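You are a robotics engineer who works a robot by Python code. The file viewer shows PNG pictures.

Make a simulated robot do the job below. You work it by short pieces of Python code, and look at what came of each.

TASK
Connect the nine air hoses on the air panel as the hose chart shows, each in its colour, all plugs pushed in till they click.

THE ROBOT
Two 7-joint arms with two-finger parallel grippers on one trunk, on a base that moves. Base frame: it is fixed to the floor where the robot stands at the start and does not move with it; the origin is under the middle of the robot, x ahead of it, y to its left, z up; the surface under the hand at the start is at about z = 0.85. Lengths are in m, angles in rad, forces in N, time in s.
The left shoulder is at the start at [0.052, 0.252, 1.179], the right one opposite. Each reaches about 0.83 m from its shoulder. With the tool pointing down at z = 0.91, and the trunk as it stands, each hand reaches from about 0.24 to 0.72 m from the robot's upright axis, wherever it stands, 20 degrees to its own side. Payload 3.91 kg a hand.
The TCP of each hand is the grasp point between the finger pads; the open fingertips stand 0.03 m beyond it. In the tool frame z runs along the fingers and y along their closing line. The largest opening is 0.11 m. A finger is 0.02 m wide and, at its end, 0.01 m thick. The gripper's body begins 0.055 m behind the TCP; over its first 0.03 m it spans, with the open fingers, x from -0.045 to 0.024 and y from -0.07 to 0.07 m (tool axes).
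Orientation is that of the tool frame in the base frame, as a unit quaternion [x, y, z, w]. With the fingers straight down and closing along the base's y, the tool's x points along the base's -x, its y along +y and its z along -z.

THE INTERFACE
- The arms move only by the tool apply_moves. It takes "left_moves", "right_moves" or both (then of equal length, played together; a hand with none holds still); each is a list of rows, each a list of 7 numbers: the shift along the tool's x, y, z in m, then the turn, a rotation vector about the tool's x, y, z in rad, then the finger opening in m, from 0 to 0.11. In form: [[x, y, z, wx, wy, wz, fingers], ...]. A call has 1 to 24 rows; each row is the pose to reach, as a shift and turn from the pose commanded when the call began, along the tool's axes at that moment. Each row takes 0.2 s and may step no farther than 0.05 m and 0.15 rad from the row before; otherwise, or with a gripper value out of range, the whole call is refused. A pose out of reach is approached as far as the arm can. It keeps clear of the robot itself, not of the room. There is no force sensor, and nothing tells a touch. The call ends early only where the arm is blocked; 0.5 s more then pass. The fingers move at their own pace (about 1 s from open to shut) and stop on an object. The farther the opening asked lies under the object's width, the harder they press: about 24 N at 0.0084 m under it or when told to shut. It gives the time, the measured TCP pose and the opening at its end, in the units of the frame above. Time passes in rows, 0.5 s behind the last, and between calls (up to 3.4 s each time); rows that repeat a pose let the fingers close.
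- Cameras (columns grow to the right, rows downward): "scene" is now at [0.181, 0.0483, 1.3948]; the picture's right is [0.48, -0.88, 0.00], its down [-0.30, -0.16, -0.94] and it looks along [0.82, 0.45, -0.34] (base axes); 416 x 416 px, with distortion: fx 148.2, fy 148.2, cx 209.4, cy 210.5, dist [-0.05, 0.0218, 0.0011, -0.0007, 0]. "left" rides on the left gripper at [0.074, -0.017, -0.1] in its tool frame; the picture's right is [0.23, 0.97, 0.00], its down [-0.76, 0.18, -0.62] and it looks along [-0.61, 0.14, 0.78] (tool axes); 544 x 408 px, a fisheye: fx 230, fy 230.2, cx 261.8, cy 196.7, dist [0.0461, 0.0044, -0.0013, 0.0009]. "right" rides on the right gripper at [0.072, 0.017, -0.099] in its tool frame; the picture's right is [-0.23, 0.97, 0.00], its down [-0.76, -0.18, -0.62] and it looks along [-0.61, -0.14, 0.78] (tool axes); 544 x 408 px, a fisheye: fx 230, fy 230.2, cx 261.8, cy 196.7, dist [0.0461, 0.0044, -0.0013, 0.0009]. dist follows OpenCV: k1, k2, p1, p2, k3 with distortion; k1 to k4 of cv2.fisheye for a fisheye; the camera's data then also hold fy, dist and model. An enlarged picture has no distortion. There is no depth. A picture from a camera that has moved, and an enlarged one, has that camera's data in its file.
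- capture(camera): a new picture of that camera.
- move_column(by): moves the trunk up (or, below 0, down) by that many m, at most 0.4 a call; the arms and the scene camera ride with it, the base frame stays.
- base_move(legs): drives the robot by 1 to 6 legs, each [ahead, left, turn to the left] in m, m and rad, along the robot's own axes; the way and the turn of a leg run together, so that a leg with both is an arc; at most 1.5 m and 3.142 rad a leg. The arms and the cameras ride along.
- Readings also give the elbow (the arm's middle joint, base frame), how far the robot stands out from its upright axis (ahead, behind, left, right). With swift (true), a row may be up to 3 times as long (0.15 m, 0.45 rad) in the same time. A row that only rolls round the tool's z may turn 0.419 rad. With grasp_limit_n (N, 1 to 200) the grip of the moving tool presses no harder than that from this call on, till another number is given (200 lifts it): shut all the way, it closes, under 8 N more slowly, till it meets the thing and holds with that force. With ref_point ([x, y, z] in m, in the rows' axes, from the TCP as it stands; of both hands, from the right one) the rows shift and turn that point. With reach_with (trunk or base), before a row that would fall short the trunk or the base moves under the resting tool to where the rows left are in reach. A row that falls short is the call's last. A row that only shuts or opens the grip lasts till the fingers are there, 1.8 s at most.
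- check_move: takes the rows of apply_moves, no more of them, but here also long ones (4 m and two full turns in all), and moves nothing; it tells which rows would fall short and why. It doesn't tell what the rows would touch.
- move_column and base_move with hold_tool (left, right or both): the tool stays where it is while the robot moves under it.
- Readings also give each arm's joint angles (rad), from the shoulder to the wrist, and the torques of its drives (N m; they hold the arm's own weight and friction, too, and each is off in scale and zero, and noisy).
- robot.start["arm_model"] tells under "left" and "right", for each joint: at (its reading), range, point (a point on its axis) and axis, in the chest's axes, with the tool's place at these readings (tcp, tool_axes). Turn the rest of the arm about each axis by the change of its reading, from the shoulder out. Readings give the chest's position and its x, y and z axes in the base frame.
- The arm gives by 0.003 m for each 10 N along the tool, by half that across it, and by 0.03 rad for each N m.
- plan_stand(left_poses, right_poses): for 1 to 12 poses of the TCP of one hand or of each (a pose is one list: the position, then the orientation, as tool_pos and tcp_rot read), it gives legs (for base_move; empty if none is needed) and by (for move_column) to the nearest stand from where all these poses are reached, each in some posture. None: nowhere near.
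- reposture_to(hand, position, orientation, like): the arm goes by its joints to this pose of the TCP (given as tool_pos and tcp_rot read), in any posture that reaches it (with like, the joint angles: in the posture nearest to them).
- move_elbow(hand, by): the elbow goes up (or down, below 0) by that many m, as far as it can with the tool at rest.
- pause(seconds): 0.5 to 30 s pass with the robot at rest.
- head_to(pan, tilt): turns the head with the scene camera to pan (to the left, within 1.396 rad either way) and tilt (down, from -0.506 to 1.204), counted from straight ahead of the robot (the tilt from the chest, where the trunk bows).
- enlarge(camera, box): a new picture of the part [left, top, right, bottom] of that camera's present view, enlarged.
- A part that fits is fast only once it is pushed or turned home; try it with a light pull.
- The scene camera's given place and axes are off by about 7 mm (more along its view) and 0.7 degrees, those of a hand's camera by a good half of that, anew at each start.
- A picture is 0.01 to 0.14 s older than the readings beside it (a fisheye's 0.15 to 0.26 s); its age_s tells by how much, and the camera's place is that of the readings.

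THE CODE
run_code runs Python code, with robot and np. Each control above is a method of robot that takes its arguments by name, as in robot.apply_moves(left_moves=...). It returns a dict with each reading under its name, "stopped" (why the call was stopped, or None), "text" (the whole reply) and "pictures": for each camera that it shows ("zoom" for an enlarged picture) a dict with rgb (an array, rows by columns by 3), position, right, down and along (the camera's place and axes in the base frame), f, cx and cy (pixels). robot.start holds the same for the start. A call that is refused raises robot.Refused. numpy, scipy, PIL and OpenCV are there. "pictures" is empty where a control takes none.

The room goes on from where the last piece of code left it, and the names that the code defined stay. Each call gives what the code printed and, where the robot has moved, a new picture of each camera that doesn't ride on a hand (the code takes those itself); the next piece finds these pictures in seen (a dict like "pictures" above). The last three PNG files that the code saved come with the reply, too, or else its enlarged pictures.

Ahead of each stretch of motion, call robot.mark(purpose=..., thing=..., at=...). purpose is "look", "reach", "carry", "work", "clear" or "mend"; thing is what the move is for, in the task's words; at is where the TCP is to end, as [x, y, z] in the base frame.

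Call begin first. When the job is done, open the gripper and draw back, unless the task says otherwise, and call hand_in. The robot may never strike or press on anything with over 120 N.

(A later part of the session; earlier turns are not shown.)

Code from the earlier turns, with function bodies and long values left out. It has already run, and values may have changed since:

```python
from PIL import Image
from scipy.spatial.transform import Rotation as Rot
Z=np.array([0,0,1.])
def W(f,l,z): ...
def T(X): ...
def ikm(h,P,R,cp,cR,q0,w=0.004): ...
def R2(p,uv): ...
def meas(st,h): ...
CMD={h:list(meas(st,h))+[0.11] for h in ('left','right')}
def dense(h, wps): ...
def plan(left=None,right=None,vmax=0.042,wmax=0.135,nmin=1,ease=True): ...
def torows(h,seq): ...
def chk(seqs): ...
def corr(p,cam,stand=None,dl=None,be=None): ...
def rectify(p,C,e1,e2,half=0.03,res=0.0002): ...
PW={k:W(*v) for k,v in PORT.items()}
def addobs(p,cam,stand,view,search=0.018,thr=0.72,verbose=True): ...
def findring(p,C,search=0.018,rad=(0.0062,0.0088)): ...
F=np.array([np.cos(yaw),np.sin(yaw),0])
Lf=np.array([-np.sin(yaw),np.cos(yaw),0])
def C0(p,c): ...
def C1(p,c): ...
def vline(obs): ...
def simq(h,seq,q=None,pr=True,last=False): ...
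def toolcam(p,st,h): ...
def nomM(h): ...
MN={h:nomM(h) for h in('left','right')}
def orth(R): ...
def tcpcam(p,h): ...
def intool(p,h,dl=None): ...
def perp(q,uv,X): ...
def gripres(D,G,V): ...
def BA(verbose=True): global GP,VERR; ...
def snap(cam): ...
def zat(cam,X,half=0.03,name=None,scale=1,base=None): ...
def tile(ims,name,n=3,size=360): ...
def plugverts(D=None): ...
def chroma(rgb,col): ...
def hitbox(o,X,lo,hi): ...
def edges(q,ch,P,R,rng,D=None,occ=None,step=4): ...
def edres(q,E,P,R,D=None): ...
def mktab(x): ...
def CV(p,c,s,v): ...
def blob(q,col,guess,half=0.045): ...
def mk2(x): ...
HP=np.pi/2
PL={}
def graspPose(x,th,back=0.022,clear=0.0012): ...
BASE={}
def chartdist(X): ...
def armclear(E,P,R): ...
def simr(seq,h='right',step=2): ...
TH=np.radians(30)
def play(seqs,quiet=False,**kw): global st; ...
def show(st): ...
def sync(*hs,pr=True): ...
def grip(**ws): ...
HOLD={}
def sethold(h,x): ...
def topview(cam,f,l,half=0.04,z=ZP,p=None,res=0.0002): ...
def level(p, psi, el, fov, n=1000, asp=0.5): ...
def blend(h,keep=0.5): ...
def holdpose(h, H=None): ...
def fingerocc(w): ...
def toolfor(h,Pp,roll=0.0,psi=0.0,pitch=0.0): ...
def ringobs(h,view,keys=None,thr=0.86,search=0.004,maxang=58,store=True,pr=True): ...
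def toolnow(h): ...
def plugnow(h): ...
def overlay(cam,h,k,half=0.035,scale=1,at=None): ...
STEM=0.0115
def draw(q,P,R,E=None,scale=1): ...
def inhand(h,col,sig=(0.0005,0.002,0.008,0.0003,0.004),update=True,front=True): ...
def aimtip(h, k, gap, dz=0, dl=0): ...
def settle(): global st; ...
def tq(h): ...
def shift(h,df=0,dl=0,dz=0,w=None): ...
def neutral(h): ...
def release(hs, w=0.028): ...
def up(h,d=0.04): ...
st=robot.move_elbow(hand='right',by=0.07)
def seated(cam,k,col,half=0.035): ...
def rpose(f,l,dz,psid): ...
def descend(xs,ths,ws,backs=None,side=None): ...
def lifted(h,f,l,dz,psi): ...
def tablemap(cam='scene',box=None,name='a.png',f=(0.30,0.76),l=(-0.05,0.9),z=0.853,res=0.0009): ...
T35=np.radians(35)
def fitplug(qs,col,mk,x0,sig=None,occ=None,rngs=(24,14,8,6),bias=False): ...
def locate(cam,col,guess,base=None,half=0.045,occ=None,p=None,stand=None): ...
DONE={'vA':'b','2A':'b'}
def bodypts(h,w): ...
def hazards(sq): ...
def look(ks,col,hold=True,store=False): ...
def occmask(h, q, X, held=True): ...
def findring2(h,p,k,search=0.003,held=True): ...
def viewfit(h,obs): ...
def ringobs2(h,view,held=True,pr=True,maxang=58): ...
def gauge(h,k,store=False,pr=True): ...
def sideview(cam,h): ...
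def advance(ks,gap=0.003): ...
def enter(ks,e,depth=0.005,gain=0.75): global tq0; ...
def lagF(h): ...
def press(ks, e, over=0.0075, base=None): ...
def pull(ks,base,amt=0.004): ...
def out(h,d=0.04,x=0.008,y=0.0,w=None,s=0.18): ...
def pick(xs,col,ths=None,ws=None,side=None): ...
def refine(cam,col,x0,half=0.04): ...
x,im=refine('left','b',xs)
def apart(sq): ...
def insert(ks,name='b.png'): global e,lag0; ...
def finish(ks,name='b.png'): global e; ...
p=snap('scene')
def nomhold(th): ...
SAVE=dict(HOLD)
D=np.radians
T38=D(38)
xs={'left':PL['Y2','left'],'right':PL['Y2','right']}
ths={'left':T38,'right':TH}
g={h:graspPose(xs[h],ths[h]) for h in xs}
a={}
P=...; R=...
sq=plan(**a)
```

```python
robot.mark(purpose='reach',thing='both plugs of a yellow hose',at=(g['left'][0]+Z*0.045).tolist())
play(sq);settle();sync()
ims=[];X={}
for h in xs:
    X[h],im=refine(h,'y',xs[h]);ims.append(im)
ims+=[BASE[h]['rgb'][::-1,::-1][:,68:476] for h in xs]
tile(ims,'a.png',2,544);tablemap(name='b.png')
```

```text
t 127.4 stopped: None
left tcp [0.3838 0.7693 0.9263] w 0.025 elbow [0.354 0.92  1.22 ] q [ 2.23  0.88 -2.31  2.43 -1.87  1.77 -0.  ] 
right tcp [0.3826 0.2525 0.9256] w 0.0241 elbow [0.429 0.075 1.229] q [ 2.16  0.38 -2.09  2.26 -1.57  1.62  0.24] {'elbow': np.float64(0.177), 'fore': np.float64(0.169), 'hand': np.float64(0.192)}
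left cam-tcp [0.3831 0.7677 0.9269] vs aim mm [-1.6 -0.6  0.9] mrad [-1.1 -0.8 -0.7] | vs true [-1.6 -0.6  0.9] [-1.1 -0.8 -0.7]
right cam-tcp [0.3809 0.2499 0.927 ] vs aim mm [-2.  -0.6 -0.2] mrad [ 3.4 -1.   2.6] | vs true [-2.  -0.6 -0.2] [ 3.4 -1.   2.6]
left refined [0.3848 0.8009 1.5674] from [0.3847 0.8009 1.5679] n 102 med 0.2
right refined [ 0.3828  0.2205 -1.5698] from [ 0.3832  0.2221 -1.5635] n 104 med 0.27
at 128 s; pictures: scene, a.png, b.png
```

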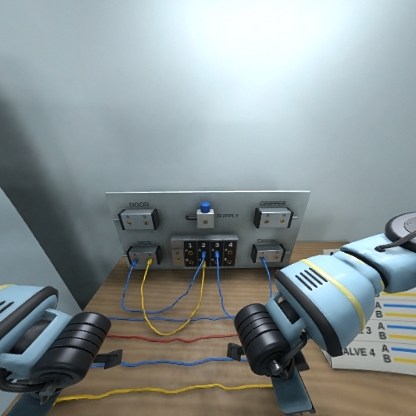

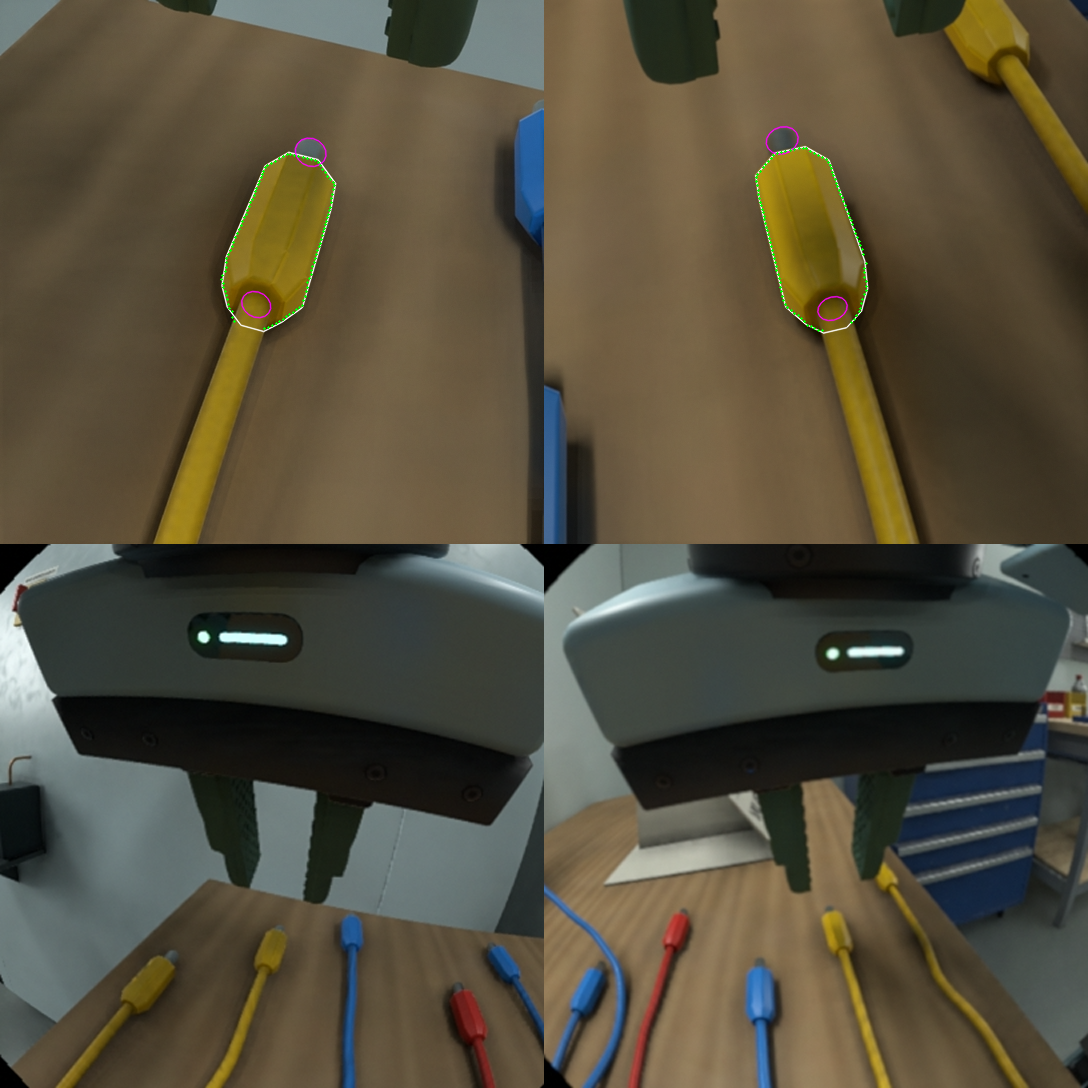

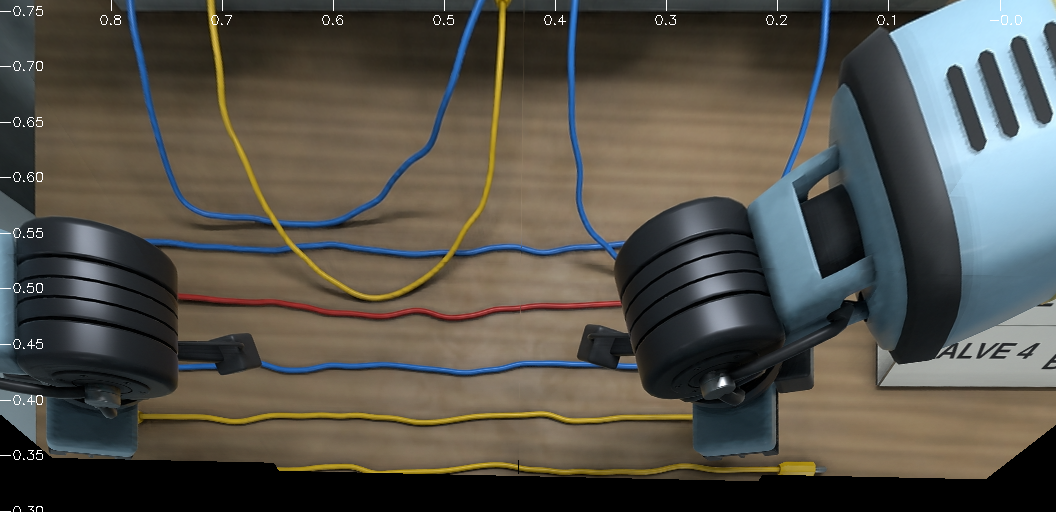

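```python
robot.mark(purpose='reach',thing='both plugs of a yellow hose',at=graspPose(X['left'],T38)[0].tolist())
ims=pick(X,'y',ths);tile(ims,'a.png',2,544)
```

```text
left cam-tcp [0.3835 0.7671 0.8815] vs aim mm [-1.1 -0.6  0.4] mrad [ 0.9 -1.5  1.5] | vs true [-1.9 -1.   0.8] [ 0.3 -1.9  1.2]
right cam-tcp [0.3826 0.2483 0.8819] vs aim mm [-0.2 -1.  -0.3] mrad [ 1.6  0.4 -0.5] | vs true [-1.2 -1.2 -0.4] [ 3.3 -0.1  0.8]
left width 0.0119 miss mm [-1.1 -0.6  0.4]
left hold [-0.0112  0.0405  0.6641]
left hold [-0.0112  0.0405  0.6637 -0.0001  0.0002] n 22 med 0.35 tip shift (plug axes, mm) [ 0.06 -0.08  0.05]
right width 0.0115 miss mm [-0.2 -1.  -0.3]
right hold [-0.0115  0.0359  0.522 ]
right hold [-0.0117  0.0358  0.522   0.0001 -0.    ] n 17 med 0.22 tip shift (plug axes, mm) [0.17 0.09 0.27]
at 130 s; pictures: scene, a.png
```

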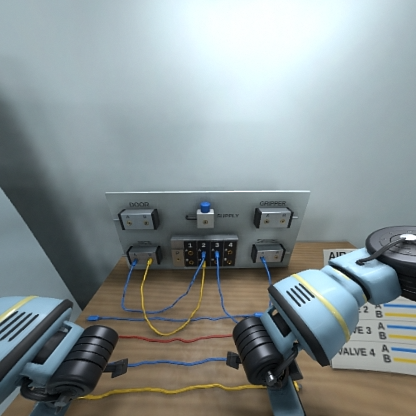

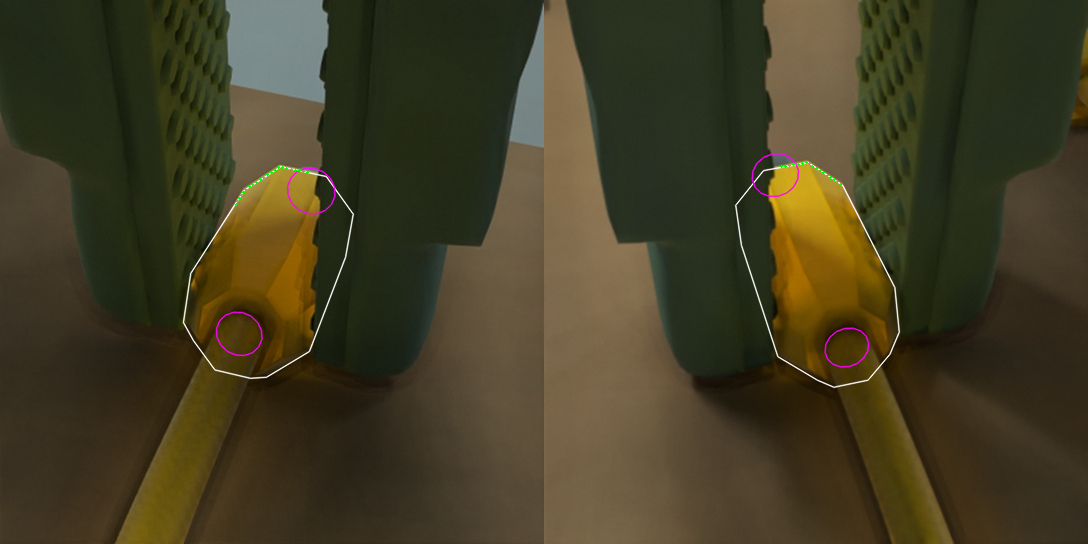

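```python
for h in xs: blend(h,0.3)
def slerp(R0,R1,s): return Rot.from_rotvec(s*Rot.from_matrix(R1@R0.T).as_rotvec()).as_matrix()@R0
tL=toolfor('left',W(0.615,0.435,1.045),D(20));tR=toolfor('right',PW['sB']-F*0.028,D(-25))
a={'left':[(CMD['left'][0]+W(0,-0.006,0.03),CMD['left'][1],0,0.1),(W(0.45,0.62,1.04),slerp(CMD['left'][1],tL[1],0.45),0,0.48),(W(0.54,0.48,1.08),slerp(CMD['left'][1],tL[1],0.85),0,0.78),(tL[0],tL[1],0,1)],
   'right':[(CMD['right'][0]+W(0,0.006,0.03),CMD['right'][1],0,0.1),(W(0.46,0.235,1.03),slerp(CMD['right'][1],tR[1],0.5),0,0.48),(W(0.585,0.185,1.035),slerp(CMD['right'][1],tR[1],0.95),0,0.78),(tR[0],tR[1],0,1)]}
sq=plan(**a);chk(sq);hazards(sq);apart(sq);simr(sq['right'],'right',3);simr(sq['left'],'left',4)
```

```text
23 rows: every row is in reach
left maxF 0.608@22 minz 0.859@0 plug 0.092@22 3A chart 0.242@22 rows 23
right maxF 0.678@22 minz 0.859@0 plug 0.030@22 sA chart 0.034@17 rows 23
hands apart 0.093 wrists 0.154
hose chord max 0.518
[0.383 0.251 0.89 ] [ 2.08  0.36 -2.14  2.22 -1.66  1.59  0.26] 0.0 [0.434 0.081 1.205] {'elbow': np.float64(0.158), 'fore': np.float64(0.154), 'hand': np.float64(0.183)}
[0.384 0.255 0.921] [ 2.15  0.35 -2.09  2.25 -1.59  1.63  0.21] 0.0 [0.432 0.082 1.226] {'elbow': np.float64(0.173), 'fore': np.float64(0.167), 'hand': np.float64(0.193)}
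[0.403 0.25  0.973] [ 2.27  0.37 -2.04  2.28 -1.54  1.71 -0.1 ] 0.0 [0.422 0.079 1.265] {'elbow': np.float64(0.206), 'fore': np.float64(0.195), 'hand': np.float64(0.197)}
[0.443 0.24  1.023] [ 2.38  0.43 -2.    2.26 -1.57  1.76 -0.56] 0.0 [0.404 0.061 1.298] {'elbow': np.float64(0.243), 'fore': np.float64(0.22), 'hand': np.float64(0.186)}
[0.498 0.221 1.033] [ 2.42  0.5  -2.06  2.2  -1.75  1.69 -1.07] 0.0 [0.391 0.037 1.305] {'elbow': np.float64(0.257), 'fore': np.float64(0.211), 'hand': np.float64(0.151)}
[0.568 0.192 1.035] [ 2.45  0.6  -2.14  2.08 -1.92  1.5  -1.63] 0.0 [0.374 0.007 1.303] {'elbow': np.float64(0.267), 'fore': np.float64(0.176), 'hand': np.float64(0.106)}
[0.616 0.173 1.021] [ 2.41  0.62 -2.18  1.93 -1.99  1.37 -1.87] 0.0 [0.376 0.002 1.29 ] {'elbow': np.float64(0.257), 'fore': np.float64(0.137), 'hand': np.float64(0.096)}
[0.647 0.162 0.985] [ 2.33  0.6  -2.21  1.81 -2.05  1.27 -1.93] 0.0 [0.388 0.007 1.268] {'elbow': np.float64(0.234), 'fore': np.float64(0.099), 'hand': np.float64(0.103)}
[0.654 0.159 0.975] [ 2.3   0.59 -2.22  1.78 -2.06  1.24 -1.95] 0.0 [0.391 0.009 1.262] {'elbow': np.float64(0.227), 'fore': np.float64(0.09), 'hand': np.float64(0.105)}
[0.385 0.767 0.889] [ 2.12  0.84 -2.33  2.37 -1.96  1.72  0.03] 0.0 [0.367 0.913 1.199] 
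[0.388 0.749 0.935] [ 2.22  0.8  -2.27  2.45 -1.86  1.79 -0.05] 0.0 [0.373 0.902 1.227] 
[0.423 0.672 1.009] [ 2.35  0.56 -2.08  2.41 -1.67  1.86 -0.3 ] 0.0 [0.407 0.833 1.279] 
[0.479 0.571 1.059] [ 2.41  0.32 -1.93  2.2  -1.67  1.84 -0.77] 0.0 [0.423 0.755 1.313] 
[0.541 0.478 1.08 ] [ 2.41  0.15 -1.89  1.92 -1.78  1.7  -1.29] 0.0 [0.428 0.699 1.319] 
[0.573 0.436 1.074] [ 2.38  0.07 -1.9   1.77 -1.84  1.61 -1.51] 0.0 [0.433 0.673 1.309] 
[0.581 0.427 1.068] [ 2.37  0.05 -1.91  1.74 -1.86  1.57 -1.57] 0.0 [0.435 0.668 1.304]
at 130 s; pictures: scene
```

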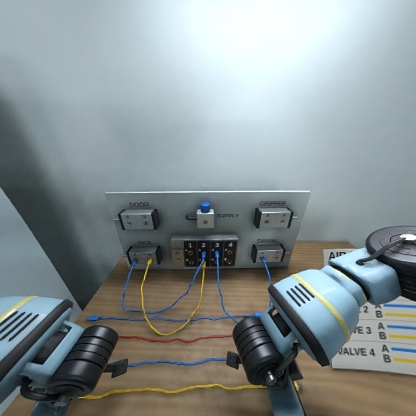

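```python
a['right'][2]=(W(0.58,0.203,1.025),slerp(CMD['right'][1],tR[1],0.95),0,0.78)
sq=plan(**a);hazards(sq);apart(sq)
robot.mark(purpose='carry',thing='yellow hose to VALVE 3 B and SWIVEL B',at=tR[0].tolist())
play(sq);settle();sync();look({'right':'sB'},'y');tablemap(name='b.png')
```

```text
left maxF 0.608@22 minz 0.859@0 plug 0.092@22 3A chart 0.242@22 rows 23
right maxF 0.678@22 minz 0.859@0 plug 0.029@21 sA chart 0.048@18 rows 23
hands apart 0.091 wrists 0.142
hose chord max 0.518
t 135.2 stopped: None
left tcp [0.5811 0.4281 1.0669] w 0.0119 elbow [0.429 0.666 1.313] q [ 2.4   0.04 -1.95  1.74 -1.83  1.52 -1.56] 
right tcp [0.6546 0.1622 0.9753] w 0.0115 elbow [0.389 0.008 1.26 ] q [ 2.3   0.59 -2.21  1.77 -2.06  1.25 -1.95] {'elbow': np.float64(0.227), 'fore': np.float64(0.092), 'hand': np.float64(0.108)}
left cam-tcp [0.582  0.4274 1.0674] vs aim mm [ 0.7  0.8 -1.1] mrad [ 0.6 -2.6  0.3] | vs true [ 0.2  0.6 -0.8] [ 0.7 -3.2  0.7]
right cam-tcp [0.6552 0.1617 0.9752] vs aim mm [1.3 2.8 0.3] mrad [ 0.1  3.7 -0.5] | vs true [0.9 2.4 0.1] [ 1.1  3.6 -0.3]
right hold [-0.0117  0.0358  0.5218 -0.      0.    ] n 17 med 0.11 tip shift (plug axes, mm) [-0.02 -0.1  -0.02]
right rv39 4A 0.95/1.00(0.0,-0.0) 4B 0.95/1.00(0.1,0.0) sB 0.97/0.23(-0.0,0.0)
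right sB tip-port mm [-14.65   1.89   1.07] face gap 26.15 dir [ 1.    -0.001 -0.003] n 3 viewcorr [-0.8  0.8  0.6 -0.2 -0.4  0.2]
at 136 s; pictures: scene, a.png, b.png
```

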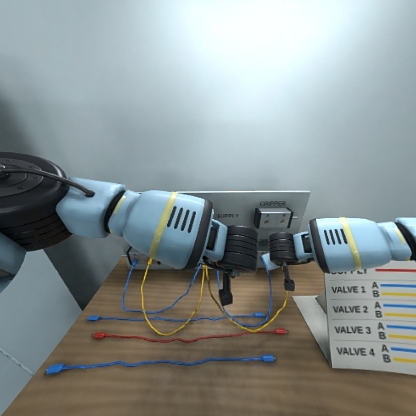

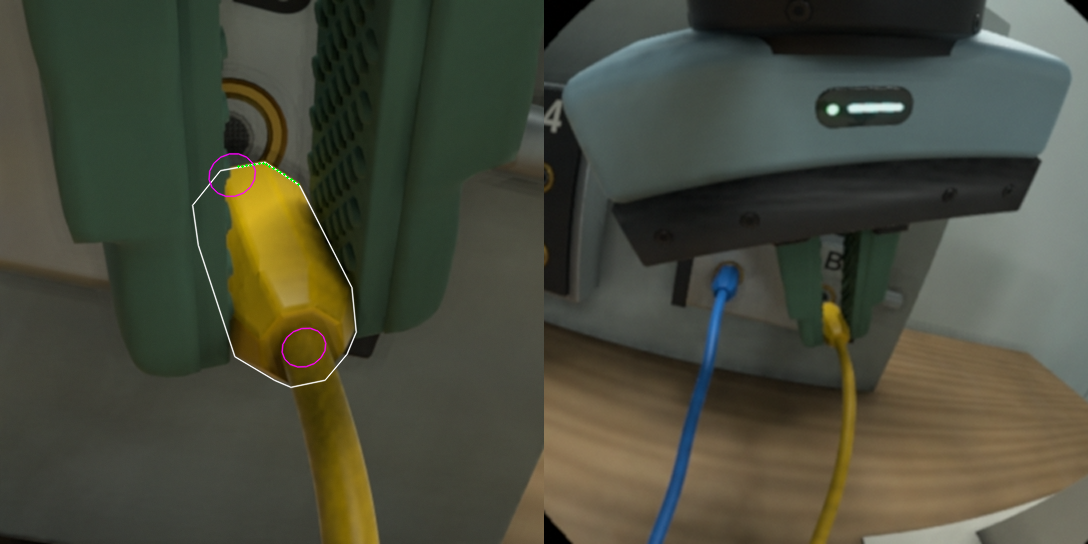

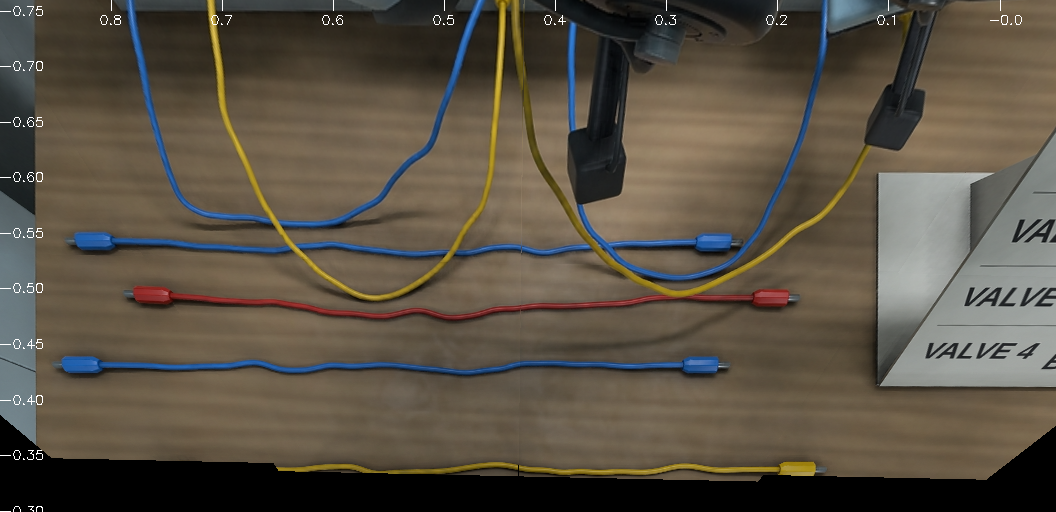

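```python
ok=insert({'right':'sB'});print(ok)
```

```text
right rv40 4A 0.95/1.00(-0.0,-0.0) 4B 0.95/1.00(0.0,0.0) sB 0.96/0.18(0.1,0.2)
right sB tip-port mm [-2.76  0.04 -0.59] face gap 14.26 dir [ 1.     0.    -0.003] n 3 viewcorr [-0.1  0.5 -0.5 -0.1  0.1  0.2]
right sB tip-port mm [ 3.46 -0.09 -0.31] face gap 8.04 dir [ 1.     0.001 -0.003] n 1 viewcorr [ 0.5  0.1 -0.8 -0.   0.3  0. ]
force {'right': array([ 3.1, -1. , -0.1])}
right sB tip-port mm [12.53 -0.33 -0.72] face gap -1.03 dir [ 1.    -0.007 -0.014] n 1 viewcorr [ 0.2  0.9 -0.4 -0.2  0.2  0.2]
force {'right': array([16.7,  0.2, -1.8])} lag mm {'right': np.float64(8.2)}
right sB tip-port mm [11.12 -0.91 -0.07] face gap 0.38 dir [1.    0.004 0.006] n 1 viewcorr [-0.1  0.5  0.2 -0.1 -0.1  0.2]
force {'right': array([-9.8, -1.1,  2.2])} lag mm {'right': np.float64(-1.7)}
came out by mm {'right': np.float64(1.41)}
True
at 142 s; pictures: scene, b.png
```

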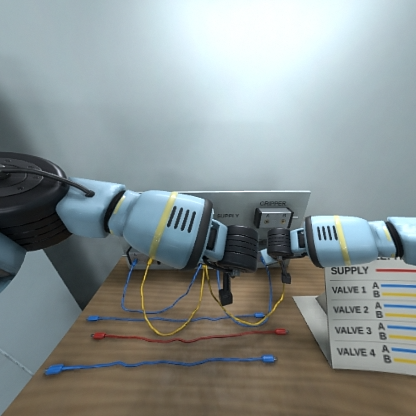

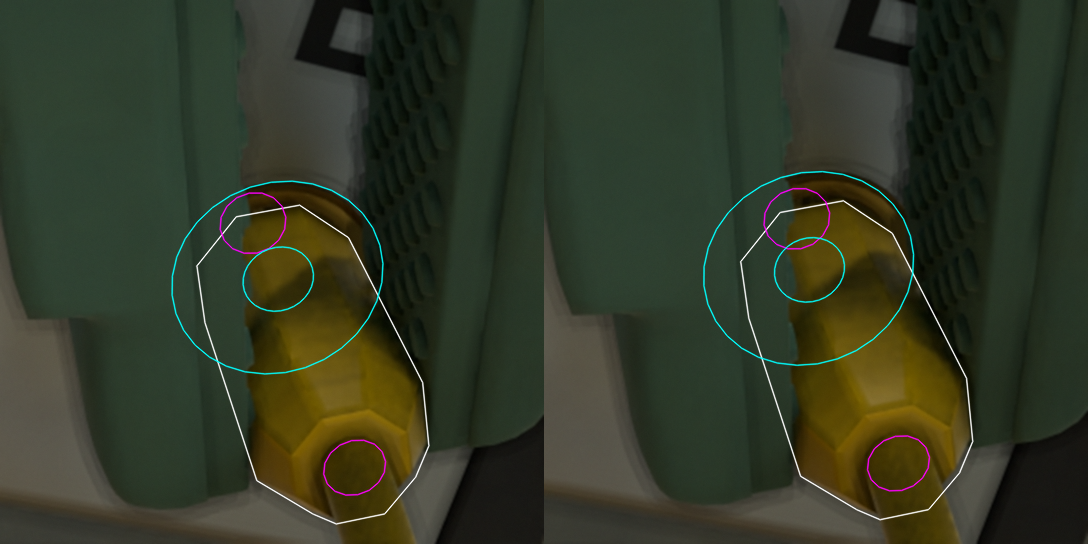

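```python
DONE['sB']='y'
robot.mark(purpose='clear',thing='yellow hose plug in SWIVEL B',at=up('right').tolist())
release(['right'],0.026);blend('left',0.3)
x,im=locate('scene','y',[0.336,0.183,-HP]);print(x);Image.fromarray(im.astype(np.uint8)).save('a.png')
xr=np.array([0.334,0.170,-HP]);P,R=graspPose(xr,TH)
tL=toolfor('left',PW['3B']-F*0.028,D(43));w1=toolfor('left',W(0.63,0.385,1.02),D(33));w2=toolfor('left',W(0.655,0.365,0.965),D(43))
a={'right':out('right',d=0.04,s=0.16)+[(W(0.58,0.20,1.03),slerp(CMD['right'][1],R,0.1),0.024,0.3),(W(0.44,0.215,1.03),slerp(CMD['right'][1],R,0.6),0.024,0.62),(P+Z*0.045,R,0.024,1)],
   'left':[(CMD['left'][0],CMD['left'][1],0,0.3),(w1[0],w1[1],0,0.62),(w2[0],w2[1],0,0.82),(tL[0],tL[1],0,1)]}
sq=plan(**a);chk(sq);hazards(sq);apart(sq);simr(sq['right'],'right',3);simr(sq['left'],'left',4)
```

```text
Traceback (most recent call last):
  File "code112", line 4, in <module>
    x,im=locate('scene','y',[0.336,0.183,-HP]);print(x);Image.fromarray(im.astype(np.uint8)).save('a.png')
         ~~~~~~^^^^^^^^^^^^^^^^^^^^^^^^^^^^^^^
  File "code81", line 4, in locate
    q=corr(p,cam,stand);x0=blob(q,col,guess)
  File "code23", line 9, in corr
    R=camR(p);pos=np.array(p['position'])+R@dl[:3];R=R@Rot.from_rotvec(dl[3:]).as_matrix()
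  File "code3", line 5, in camR
    def camR(p): return np.array([p['right'],p['down'],p['along']]).T
                                  ~^^^^^^^^^
TypeError: 'NoneType' object is not subscriptable
at 142 s; pictures: scene
```

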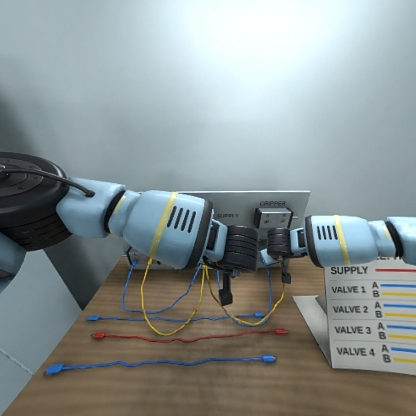

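```python
xr=np.array([0.334,0.170,-HP]);P,R=graspPose(xr,TH)
tL=toolfor('left',PW['3B']-F*0.028,D(43));w1=toolfor('left',W(0.63,0.385,1.02),D(33));w2=toolfor('left',W(0.655,0.365,0.965),D(43))
a={'right':out('right',d=0.04,s=0.16)+[(W(0.58,0.20,1.03),slerp(CMD['right'][1],R,0.1),0.024,0.3),(W(0.44,0.215,1.03),slerp(CMD['right'][1],R,0.6),0.024,0.62),(P+Z*0.045,R,0.024,1)],
   'left':[(CMD['left'][0],CMD['left'][1],0,0.3),(w1[0],w1[1],0,0.62),(w2[0],w2[1],0,0.82),(tL[0],tL[1],0,1)]}
sq=plan(**a);chk(sq);hazards(sq);apart(sq);simr(sq['right'],'right',3);simr(sq['left'],'left',4)
for i in range(0,len(sq['left']),2): apart({h:sq[h][i:i+1] for h in sq})
```

```text
24 rows: left hand would fall short: row 10, 11 (row 10: the arm would meet the other arm; short by 0.008 m and 0.035 rad; another posture of the arm reaches the last pose; with reach_with the robot looks for a place from which the rows are in reach)
right hand would fall short: row 11 (row 11: the arm would meet the other arm; short by 0.014 m and 0.07 rad; another posture of the arm reaches the last pose; with reach_with the robot looks for a place from which the rows are in reach)
left maxF 0.675@23 minz 0.917@23 plug 0.020@23 3A chart 0.171@18 rows 24
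right maxF 0.700@0 minz 0.896@23 plug 0.005@0 sB chart 0.050@6 rows 24
hands apart 0.008 wrists 0.049
hose chord max 0.374
[0.677 0.159 0.978] [ 2.27  0.56 -2.19  1.68 -2.04  1.23 -2.01] 0.0 [0.397 0.018 1.256] {'elbow': np.float64(0.219), 'fore': np.float64(0.084), 'hand': np.float64(0.112)}
[0.661 0.167 0.994] [ 2.32  0.57 -2.18  1.75 -2.02  1.27 -1.99] 0.0 [0.392 0.014 1.268] {'elbow': np.float64(0.23), 'fore': np.float64(0.101), 'hand': np.float64(0.11)}
[0.609 0.191 1.024] [ 2.39  0.57 -2.14  1.93 -1.96  1.43 -1.78] 0.0 [0.384 0.015 1.29 ] {'elbow': np.float64(0.251), 'fore': np.float64(0.15), 'hand': np.float64(0.111)}
[0.534 0.205 1.03 ] [ 2.42  0.55 -2.1   2.14 -1.85  1.62 -1.32] 0.0 [0.384 0.021 1.3  ] {'elbow': np.float64(0.258), 'fore': np.float64(0.192), 'hand': np.float64(0.125)}
[0.465 0.213 1.03 ] [ 2.41  0.52 -2.04  2.26 -1.67  1.74 -0.79] 0.0 [0.389 0.032 1.302] {'elbow': np.float64(0.256), 'fore': np.float64(0.216), 'hand': np.float64(0.155)}
[0.412 0.216 1.023] [ 2.4   0.5  -2.01  2.36 -1.52  1.76 -0.36] 0.0 [0.392 0.037 1.3  ] {'elbow': np.float64(0.252), 'fore': np.float64(0.227), 'hand': np.float64(0.18)}
[0.372 0.211 0.989] [ 2.33  0.5  -2.06  2.44 -1.52  1.71 -0.02] 0.0 [0.401 0.037 1.279] {'elbow': np.float64(0.232), 'fore': np.float64(0.216), 'hand': np.float64(0.186)}
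[0.345 0.203 0.949] [ 2.23  0.51 -2.12  2.48 -1.6   1.65  0.23] 0.0 [0.407 0.032 1.248] {'elbow': np.float64(0.206), 'fore': np.float64(0.2), 'hand': np.float64(0.18)}
[0.334 0.198 0.927] [ 2.18  0.53 -2.17  2.49 -1.66  1.62  0.34] 0.0 [0.408 0.028 1.23 ] {'elbow': np.float64(0.194), 'fore': np.float64(0.191), 'hand': np.float64(0.174)}
[0.582 0.427 1.068] [ 2.4   0.04 -1.95  1.74 -1.83  1.52 -1.56] 0.0 [0.43  0.664 1.314] 
[0.582 0.427 1.068] [ 2.4   0.04 -1.95  1.74 -1.83  1.52 -1.56] 0.0 [0.43  0.664 1.314] 
[0.582 0.425 1.067] [ 2.4   0.02 -1.95  1.72 -1.82  1.54 -1.58] 0.0 [0.429 0.656 1.314] 
[0.591 0.384 1.05 ] [ 2.35 -0.18 -2.    1.48 -1.8   1.61 -1.69] 0.0 [0.425 0.591 1.293] 
[0.612 0.353 1.003] [ 2.21 -0.38 -2.12  1.16 -1.83  1.64 -1.85] 0.0 [0.414 0.529 1.241] 
[0.635 0.356 0.964] [ 1.97 -0.37 -2.    0.99 -2.14  1.73 -1.99] 0.0 [0.421 0.531 1.172] 
[0.648 0.377 0.951] [ 1.95 -0.32 -2.02  1.01 -2.16  1.69 -1.99] 0.0 [0.429 0.546 1.167] 
hands apart 0.137 wrists 0.205
hose chord max 0.314
hands apart 0.125 wrists 0.193
hose chord max 0.304
hands apart 0.106 wrists 0.174
hose chord max 0.291
hands apart 0.067 wrists 0.127
hose chord max 0.259
hands apart 0.045 wrists 0.087
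hose chord max 0.245
hands apart 0.029 wrists 0.05
hose chord max 0.235
hands apart 0.015 wrists 0.062
hose chord max 0.232
hands apart 0.015 wrists 0.102
hose chord max 0.244
hands apart 0.035 wrists 0.147
hose chord max 0.269
hands apart 0.065 wrists 0.176
hose chord max 0.3
hands apart 0.09 wrists 0.188
hose chord max 0.332
hands apart 0.11 wrists 0.196
hose chord max 0.361
at 142 s; pictures: scene
```

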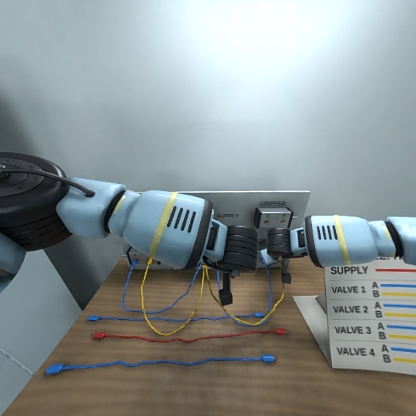

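```python
a={'right':out('right',d=0.04,s=0.13)+[(W(0.58,0.20,1.03),slerp(CMD['right'][1],R,0.08),0.024,0.26),(W(0.42,0.20,1.02),slerp(CMD['right'][1],R,0.55),0.024,0.54),(P+Z*0.045,R,0.024,0.86),(P+Z*0.045,R,0.024,1)],
   'left':[(CMD['left'][0],CMD['left'][1],0,0.45),(w1[0],w1[1],0,0.74),(w2[0],w2[1],0,0.88),(tL[0],tL[1],0,1)]}
sq=plan(**a);chk(sq);hazards(sq);apart(sq)
for i in range(0,len(sq['left']),3): apart({h:sq[h][i:i+1] for h in sq})
```

```text
26 rows: left hand would fall short: row 19, 20, 21, 22 (row 19: the arm would meet the robot's body; short by 0.022 m and 0.052 rad; another posture of the arm reaches the last pose; with reach_with the robot looks for a place from which the rows are in reach)
left maxF 0.675@25 minz 0.917@25 plug 0.020@25 3A chart 0.171@21 rows 26
right maxF 0.700@0 minz 0.896@21 plug 0.005@0 sB chart 0.050@5 rows 26
hands apart 0.052 wrists 0.091
hose chord max 0.374
hands apart 0.137 wrists 0.205
hose chord max 0.313
hands apart 0.113 wrists 0.181
hose chord max 0.296
hands apart 0.062 wrists 0.121
hose chord max 0.255
hands apart 0.057 wrists 0.091
hose chord max 0.253
hands apart 0.066 wrists 0.109
hose chord max 0.286
hands apart 0.053 wrists 0.127
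hose chord max 0.304
hands apart 0.067 wrists 0.162
hose chord max 0.332
hands apart 0.087 wrists 0.178
hose chord max 0.341
hands apart 0.106 wrists 0.195
hose chord max 0.365
at 142 s; pictures: scene
```

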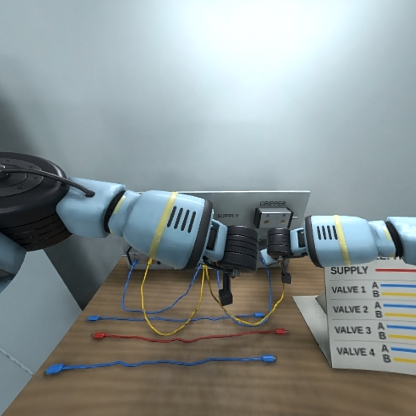

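```python
for (f1,l1,z1,r1),(f2,l2,z2,r2) in (((0.635,0.395,1.01,22),(0.66,0.375,0.96,38)),((0.64,0.39,1.00,20),(0.662,0.378,0.955,35)),((0.63,0.385,0.99,15),(0.655,0.378,0.95,30))):
    w1=toolfor('left',W(f1,l1,z1),D(r1));w2=toolfor('left',W(f2,l2,z2),D(r2))
    a['right']=out('right',d=0.04,s=0.13)+[(W(0.58,0.195,1.015),slerp(CMD['right'][1],R,0.08),0.024,0.26),(W(0.42,0.195,1.0),slerp(CMD['right'][1],R,0.55),0.024,0.54),(P+Z*0.045,R,0.024,0.86),(P+Z*0.045,R,0.024,1)]
    a['left']=[(CMD['left'][0],CMD['left'][1],0,0.45),(w1[0],w1[1],0,0.72),(w2[0],w2[1],0,0.86),(tL[0],tL[1],0,1)]
    sq=plan(**a);chk(sq);hazards(sq);apart(sq)
```

```text
26 rows: left hand would fall short: row 21 (row 21: the arm would meet the robot's body; short by 0.01 m and 0.017 rad; another posture of the arm reaches the last pose; with reach_with the robot looks for a place from which the rows are in reach)
left maxF 0.675@25 minz 0.917@25 plug 0.020@22 3A chart 0.183@21 rows 26
right maxF 0.700@0 minz 0.896@21 plug 0.005@0 sB chart 0.048@6 rows 26
hands apart 0.063 wrists 0.102
hose chord max 0.374
26 rows: every row is in reach
left maxF 0.675@25 minz 0.917@25 plug 0.020@25 3A chart 0.188@21 rows 26
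right maxF 0.700@0 minz 0.896@21 plug 0.005@0 sB chart 0.048@6 rows 26
hands apart 0.063 wrists 0.102
hose chord max 0.374
26 rows: every row is in reach
left maxF 0.675@25 minz 0.917@25 plug 0.020@25 3A chart 0.192@22 rows 26
right maxF 0.700@0 minz 0.896@21 plug 0.005@0 sB chart 0.048@6 rows 26
hands apart 0.057 wrists 0.102
hose chord max 0.374
at 142 s; pictures: scene
```

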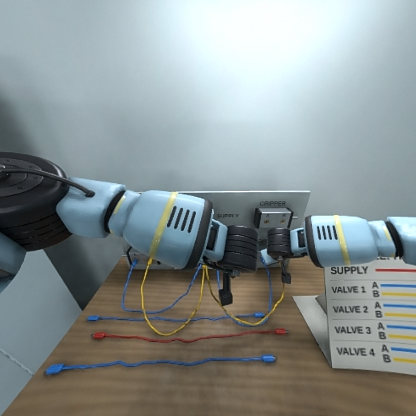

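```python
def boxes(h,w):
    w=max(w,0.012)
    return (([-0.03,-0.057,-0.11],[0.024,0.057,-0.055]),([-0.01,w/2,-0.055],[0.01,w/2+0.015,0.015]),([-0.01,-w/2-0.015,-0.055],[0.01,-w/2,0.015]),([-0.01,w/2,0.015],[0.01,w/2+0.01,0.03]),([-0.01,-w/2-0.01,0.015],[0.01,-w/2,0.03]),(MN[h][0]-[0.015,0.022,0.035],MN[h][0]+[0.035,0.022,0.015]))
def hosedist(h,seq,pts):
    o=[]
    for P,R_,w in seq:
        Y=(pts-P)@R_;d=[np.linalg.norm(np.maximum(np.maximum(np.array(lo)-Y,Y-np.array(hi)),0),axis=1).min()-0.0025 for lo,hi in boxes(h,w)];o.append((round(min(d)*1000),int(np.argmin(d))))
    return o
def densify(p,n=60):
    p=np.array(p);s=np.r_[0,np.cumsum(np.linalg.norm(np.diff(p,axis=0),axis=1))];u=np.linspace(0,s[-1],n);return np.array([np.interp(u,s,p[:,i]) for i in range(3)]).T
H3A=densify([W(0.68,0.394,0.983),W(0.65,0.394,0.978),W(0.62,0.393,0.962),W(0.59,0.392,0.935),W(0.56,0.388,0.895),W(0.535,0.355,0.865)])
for (f1,l1,z1,r1),(f2,l2,z2,r2) in (((0.645,0.374,1.0,12),(0.665,0.368,0.952,28)),((0.65,0.372,1.0,15),(0.668,0.368,0.952,32))):
    w1=toolfor('left',W(f1,l1,z1),D(r1));w2=toolfor('left',W(f2,l2,z2),D(r2))
    a['left']=[(CMD['left'][0],CMD['left'][1],0,0.42),(w1[0],w1[1],0,0.68),(w2[0],w2[1],0,0.83),(tL[0],tL[1],0,1)]
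    sq=plan(**a);chk(sq);hazards(sq);apart(sq);print(hosedist('left',sq['left'][12:],H3A))
```

```text
26 rows: every row is in reach
left maxF 0.675@25 minz 0.917@25 plug 0.020@25 3A chart 0.185@20 rows 26
right maxF 0.700@0 minz 0.896@21 plug 0.005@0 sB chart 0.048@6 rows 26
hands apart 0.052 wrists 0.102
hose chord max 0.374
[(69, 4), (58, 4), (48, 4), (38, 3), (27, 3), (14, 3), (6, 3), (8, 1), (8, 1), (9, 1), (8, 1), (6, 1), (4, 1), (1, 1)]
26 rows: every row is in reach
left maxF 0.675@25 minz 0.917@25 plug 0.020@25 3A chart 0.181@20 rows 26
right maxF 0.700@0 minz 0.896@21 plug 0.005@0 sB chart 0.048@6 rows 26
hands apart 0.052 wrists 0.102
hose chord max 0.374
[(68, 4), (56, 4), (46, 4), (36, 3), (26, 3), (13, 3), (7, 3), (9, 1), (10, 1), (10, 1), (9, 1), (7, 1), (4, 1), (1, 1)]
at 142 s; pictures: scene
```

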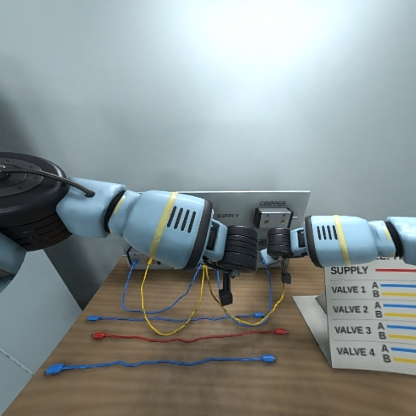

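```python
robot.mark(purpose='carry',thing='yellow hose plug to VALVE 3 B; right hand to the next yellow plug',at=tL[0].tolist())
play(sq);settle();sync();look({'left':'3B'},'y')
X={};X['right'],im=refine('right','y',xr);Image.fromarray(im.astype(np.uint8)).save('b.png');tablemap(name='c.png')
```

```text
t 149.0 stopped: None
left tcp [0.6467 0.3792 0.9513] w 0.0119 elbow [0.432 0.557 1.153] q [ 1.9  -0.29 -1.93  1.03 -2.27  1.74 -2.02] 
right tcp [0.3339 0.1993 0.9262] w 0.024 elbow [0.407 0.022 1.211] q [ 2.11  0.56 -2.11  2.48 -1.68  1.69  0.33] {'elbow': np.float64(0.184), 'fore': np.float64(0.184), 'hand': np.float64(0.175)}
left cam-tcp [0.6464 0.3775 0.9521] vs aim mm [-1.9  0.3  0.8] mrad [-2.1 -2.8 -0.9] | vs true [-1.7  0.5  0.6] [-1.9 -3.8 -0.7]
right cam-tcp [0.3328 0.1973 0.9254] vs aim mm [-1.2 -1.1 -1.8] mrad [-1.8  3.1  1.7] | vs true [-1.2 -1.1 -1.8] [-1.8  3.1  1.7]
left hold [-0.0113  0.0404  0.6636  0.0001  0.    ] n 21 med 0.19 tip shift (plug axes, mm) [0.02 0.22 0.13]
left lv44 P 0.96/1.00(0.0,-0.0) 1A 0.97/0.66(0.1,0.1) 1B 0.97/1.00(-0.1,0.0) 4B 0.97/0.34(-0.3,0.5)
left 3B tip-port mm [-17.65   0.76   1.8 ] face gap 29.15 dir [ 1.    -0.001  0.003] n 4 viewcorr [ 0.6  0.4  0.7 -0.3  0.1  1. ]
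right refined [ 0.3369  0.172  -1.57  ] from [ 0.334   0.17   -1.5708] n 108 med 0.42
at 150 s; pictures: scene, a.png, b.png, c.png
```

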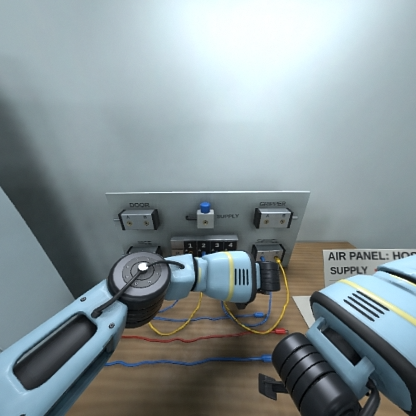

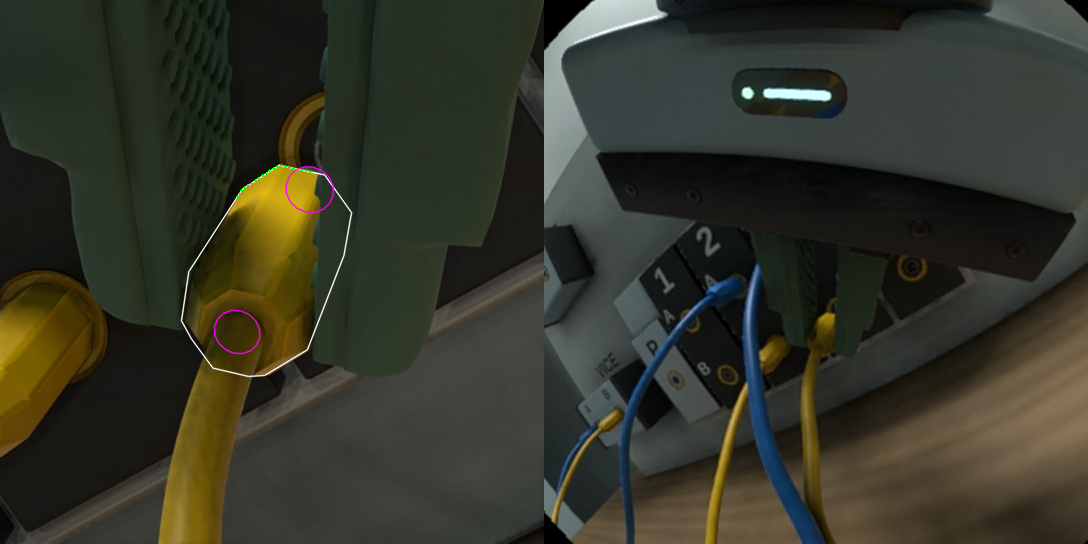

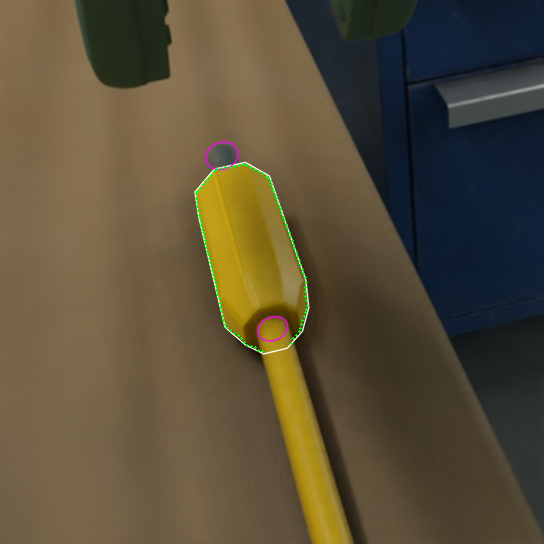

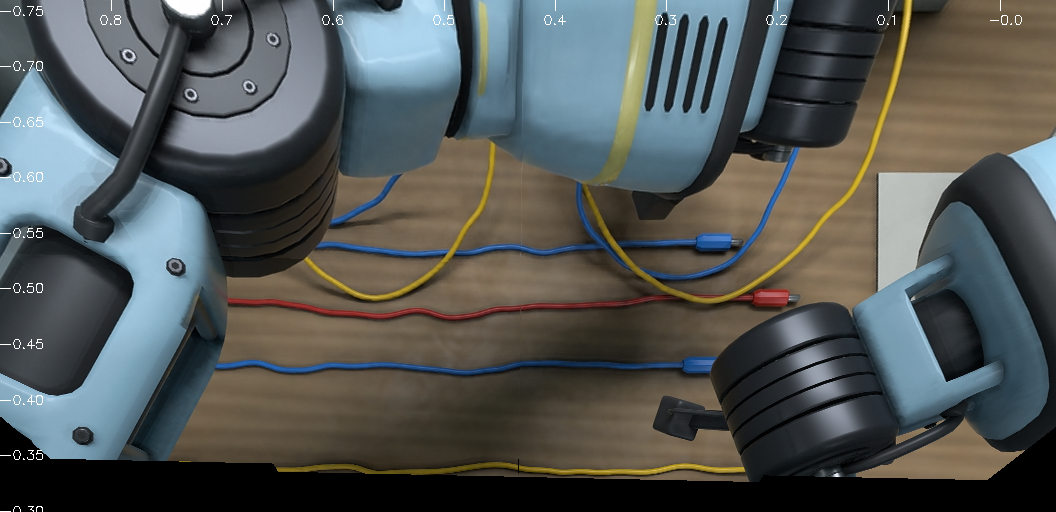

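```python
r=chk(plan(left=[shift('left',0.04)],vmax=0.01))
if 'every row' in r['text']:
    ok=insert({'left':'3B'});print(ok)
```

```text
5 rows: left hand would fall short: row 4, 5 (row 4: the arm would meet the robot's body; short by 0.009 m and 0.0 rad; no clear posture reaches the last pose from here; it does with the base 0.1 m ahead and 0.0 to the left; it does with the tool turned by [-0.209, 0.087, -0.122] rad about the base axes; with reach_with the robot looks for a place from which the rows are in reach)
at 150 s; pictures: scene
```

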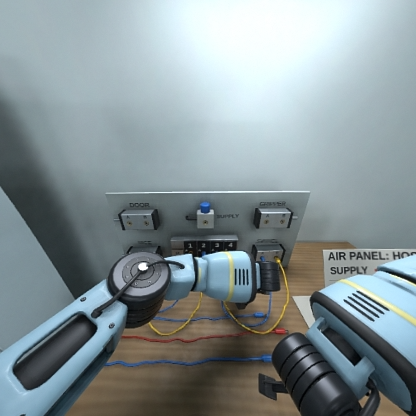

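```python
for r_ in (41,39,37,35):
    p0=toolfor('left',PW['3B']-F*0.016,D(r_));p1=toolfor('left',PW['3B']+F*0.012,D(r_))
    r=chk(plan(left=[(p0[0],p0[1],0),(p1[0],p1[1],0)],vmax=0.008))
    p2=toolfor('left',PW['3B'],D(r_))
    PL3=densify([PW['3A']-F*0.002,PW['3A']-F*0.026])
    print(r_,[ (d[0]-4,d[1]) for d in hosedist('left',[(p2[0],p2[1],0.012),(p2[0],p2[1],0.018)],PL3)],hosedist('left',[(p2[0],p2[1],0.012)],H3A))
```

```text
7 rows: left hand would fall short: row 7 (row 7: the arm would meet the robot's body; short by 0.005 m and 0.0 rad; no clear posture reaches the last pose from here; it does with the base 0.1 m ahead and 0.0 to the left; it does with the tool turned by [-0.209, 0.087, -0.122] rad about the base axes; with reach_with the robot looks for a place from which the rows are in reach)
41 [(6, 1), (3, 1)] [(7, 1)]
8 rows: every row is in reach
39 [(5, 1), (2, 1)] [(6, 1)]
9 rows: every row is in reach
37 [(4, 1), (2, 1)] [(4, 1)]
10 rows: every row is in reach
35 [(3, 1), (1, 1)] [(3, 1)]
at 150 s; pictures: scene
```

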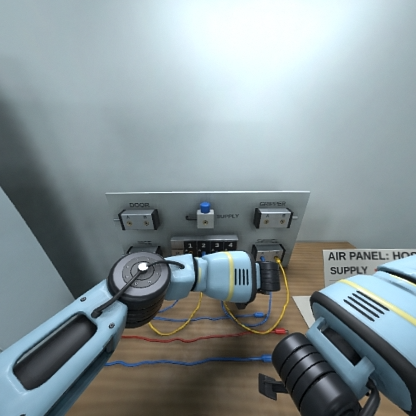

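```python
DROLL={}
def aimtip(h,k,gap,dz=0,dl=0):
    P,R=plugnow(h);tip=P+R[:,0]*STEM;d=PW[k]-F*gap+Z*dz+Lf*dl-tip
    Q=Rot.from_rotvec(F*DROLL.get(h,0)).as_matrix()
    return (tip+Q@(CMD[h][0]-tip)+d,Q@CMD[h][1],CMD[h][2])
DROLL={'left':D(-5)}
t_=aimtip('left','3B',0.003);p_=toolfor('left',PW['3B']-F*(0.003+STEM),D(38));print(T(t_[0]-p_[0])*1000,Rot.from_matrix(t_[1]@p_[1].T).as_rotvec())
if np.linalg.norm(t_[0]-p_[0])<0.003 and Rot.from_matrix(t_[1]@p_[1].T).magnitude()<0.015:
    ok=insert({'left':'3B'});print(ok)
DROLL={}
```

```text
[-0.742  -0.4367 -0.6921] [-0.0017 -0.0032 -0.0009]
left lv45 P 0.96/1.00(0.1,-0.0) 1A 0.96/0.65(0.1,0.0) 1B 0.96/1.00(-0.0,-0.0) 3B 0.97/0.16(-0.2,0.4) 4B 0.97/0.56(-0.2,0.3)
left 3B tip-port mm [-2.18 -0.21 -0.35] face gap 13.68 dir [ 1.     0.001 -0.   ] n 5 viewcorr [ 1.8  0.1  1.9 -0.4  0.1  1.7]
left 3B tip-port mm [ 3.11 -0.02 -0.51] face gap 8.39 dir [ 1.     0.003 -0.001] n 4 viewcorr [ 0.3  0.6  1.9 -0.5 -0.   0.9]
force {'left': array([ 3.9, -1.1, -1.4])}
left 3B tip-port mm [12.    0.19 -0.63] face gap -0.5 dir [ 1.     0.014 -0.014] n 4 viewcorr [ 0.2  0.7  0.5 -0.4 -0.   0.5]
force {'left': array([17.7, -4.6, -3.1])} lag mm {'left': np.float64(6.7)}
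left 3B tip-port mm [11.57 -0.02 -0.27] face gap -0.07 dir [ 1.    -0.002  0.004] n 4 viewcorr [ 1.8  0.2  1.1 -0.5  0.3  2.1]
force {'left': array([-4.8, -0.7, -0.2])} lag mm {'left': np.float64(-2.8)}
came out by mm {'left': np.float64(0.43)}
True
at 155 s; pictures: scene, b.png
```

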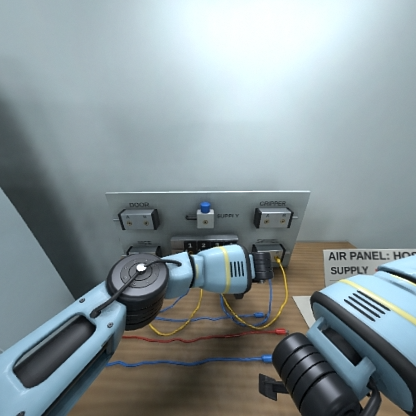

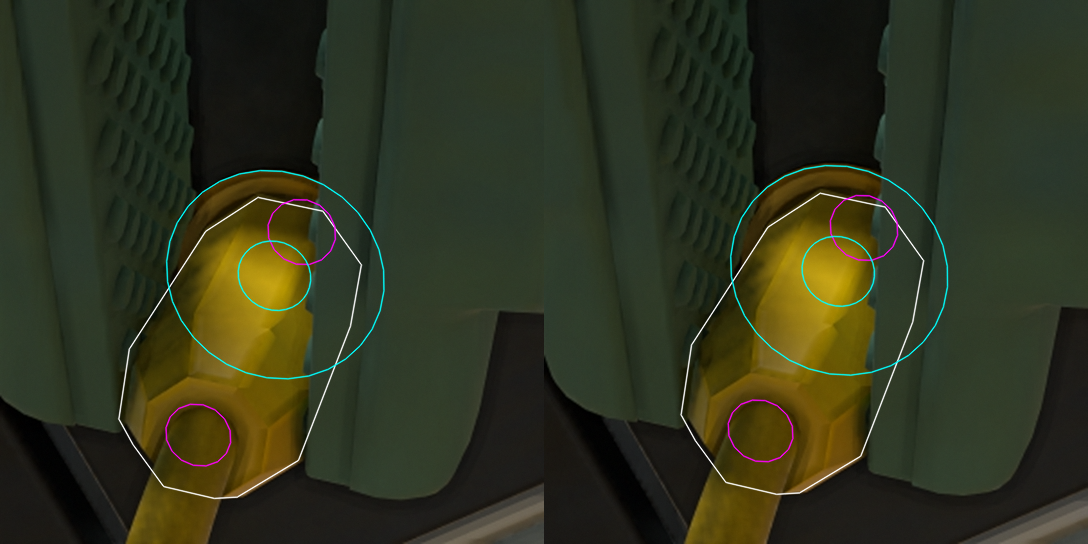

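```python
DONE['3B']='y'
robot.mark(purpose='clear',thing='yellow hose plug in VALVE 3 B',at=up('left').tolist())
release(['left'],0.018)
xl=PL['Y1','left'];P,R=graspPose(xl,TH)
w0=toolfor('left',W(0.695,0.381,0.952),D(37));w1=toolfor('left',W(0.67,0.366,0.985),D(24));w2=toolfor('left',W(0.635,0.385,1.035),D(8))
a={'left':[(w0[0],w0[1],0.018,0.08),(w1[0],w1[1],0.018,0.17),(w2[0],w2[1],0.02,0.29),(W(0.47,0.56,1.05),slerp(w2[1],R,0.55),0.024,0.62),(P+Z*0.045,R,0.024,1)]}
sq=plan(**a);chk(sq);hazards(sq);print(hosedist('left',sq['left'][:14],H3A));simr(sq['left'],'left',4)
apart({'left':sq['left'],'right':[tuple(CMD['right'])]*len(sq['left'])})
```

```text
25 rows: left hand would fall short: row 21, 22, 23, 24 (row 21: joint 4 at its end (1 is at the shoulder); short by 0.025 m and 0.07 rad; the last pose is in reach with the trunk moved by 0.05 m; with reach_with the robot looks for a place from which the rows are in reach)
left maxF 0.698@0 minz 0.896@24 plug -0.001@2 3A chart 0.187@3 rows 25
[(3, 1), (2, 1), (0, 1), (3, 1), (6, 3), (21, 3), (43, 3), (61, 3), (66, 4), (72, 4), (90, 4), (116, 4), (147, 4), (178, 2)]
[0.672 0.374 0.956] [ 1.88 -0.29 -1.86  0.94 -2.3   1.66 -2.06] 0.0 [0.432 0.555 1.15 ] 
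[0.641 0.356 1.   ] [ 1.96 -0.19 -1.72  1.2  -2.25  1.71 -1.9 ] 0.0 [0.443 0.584 1.176] 
[0.588 0.394 1.059] [ 1.98  0.08 -1.52  1.67 -2.2   1.8  -1.57] 0.0 [0.458 0.672 1.191] 
[0.508 0.507 1.054] [ 2.09  0.28 -1.61  2.04 -1.89  2.   -0.87] 0.0 [0.451 0.741 1.222] 
[0.433 0.607 1.036] [ 2.16  0.52 -1.72  2.33 -1.63  1.99 -0.31] 0.0 [0.425 0.816 1.238] 
[0.374 0.678 0.98 ] [ 2.04  0.74 -1.82  2.5  -1.68  1.96 -0.  ] 0.004 [0.394 0.88  1.195] 
[0.334 0.722 0.927] [ 1.87  0.9  -1.9   2.5  -1.82  1.92  0.11] 0.018 [0.356 0.921 1.152] 
hands apart 0.093 wrists 0.191
hose chord max 0.523
at 156 s; pictures: scene
```

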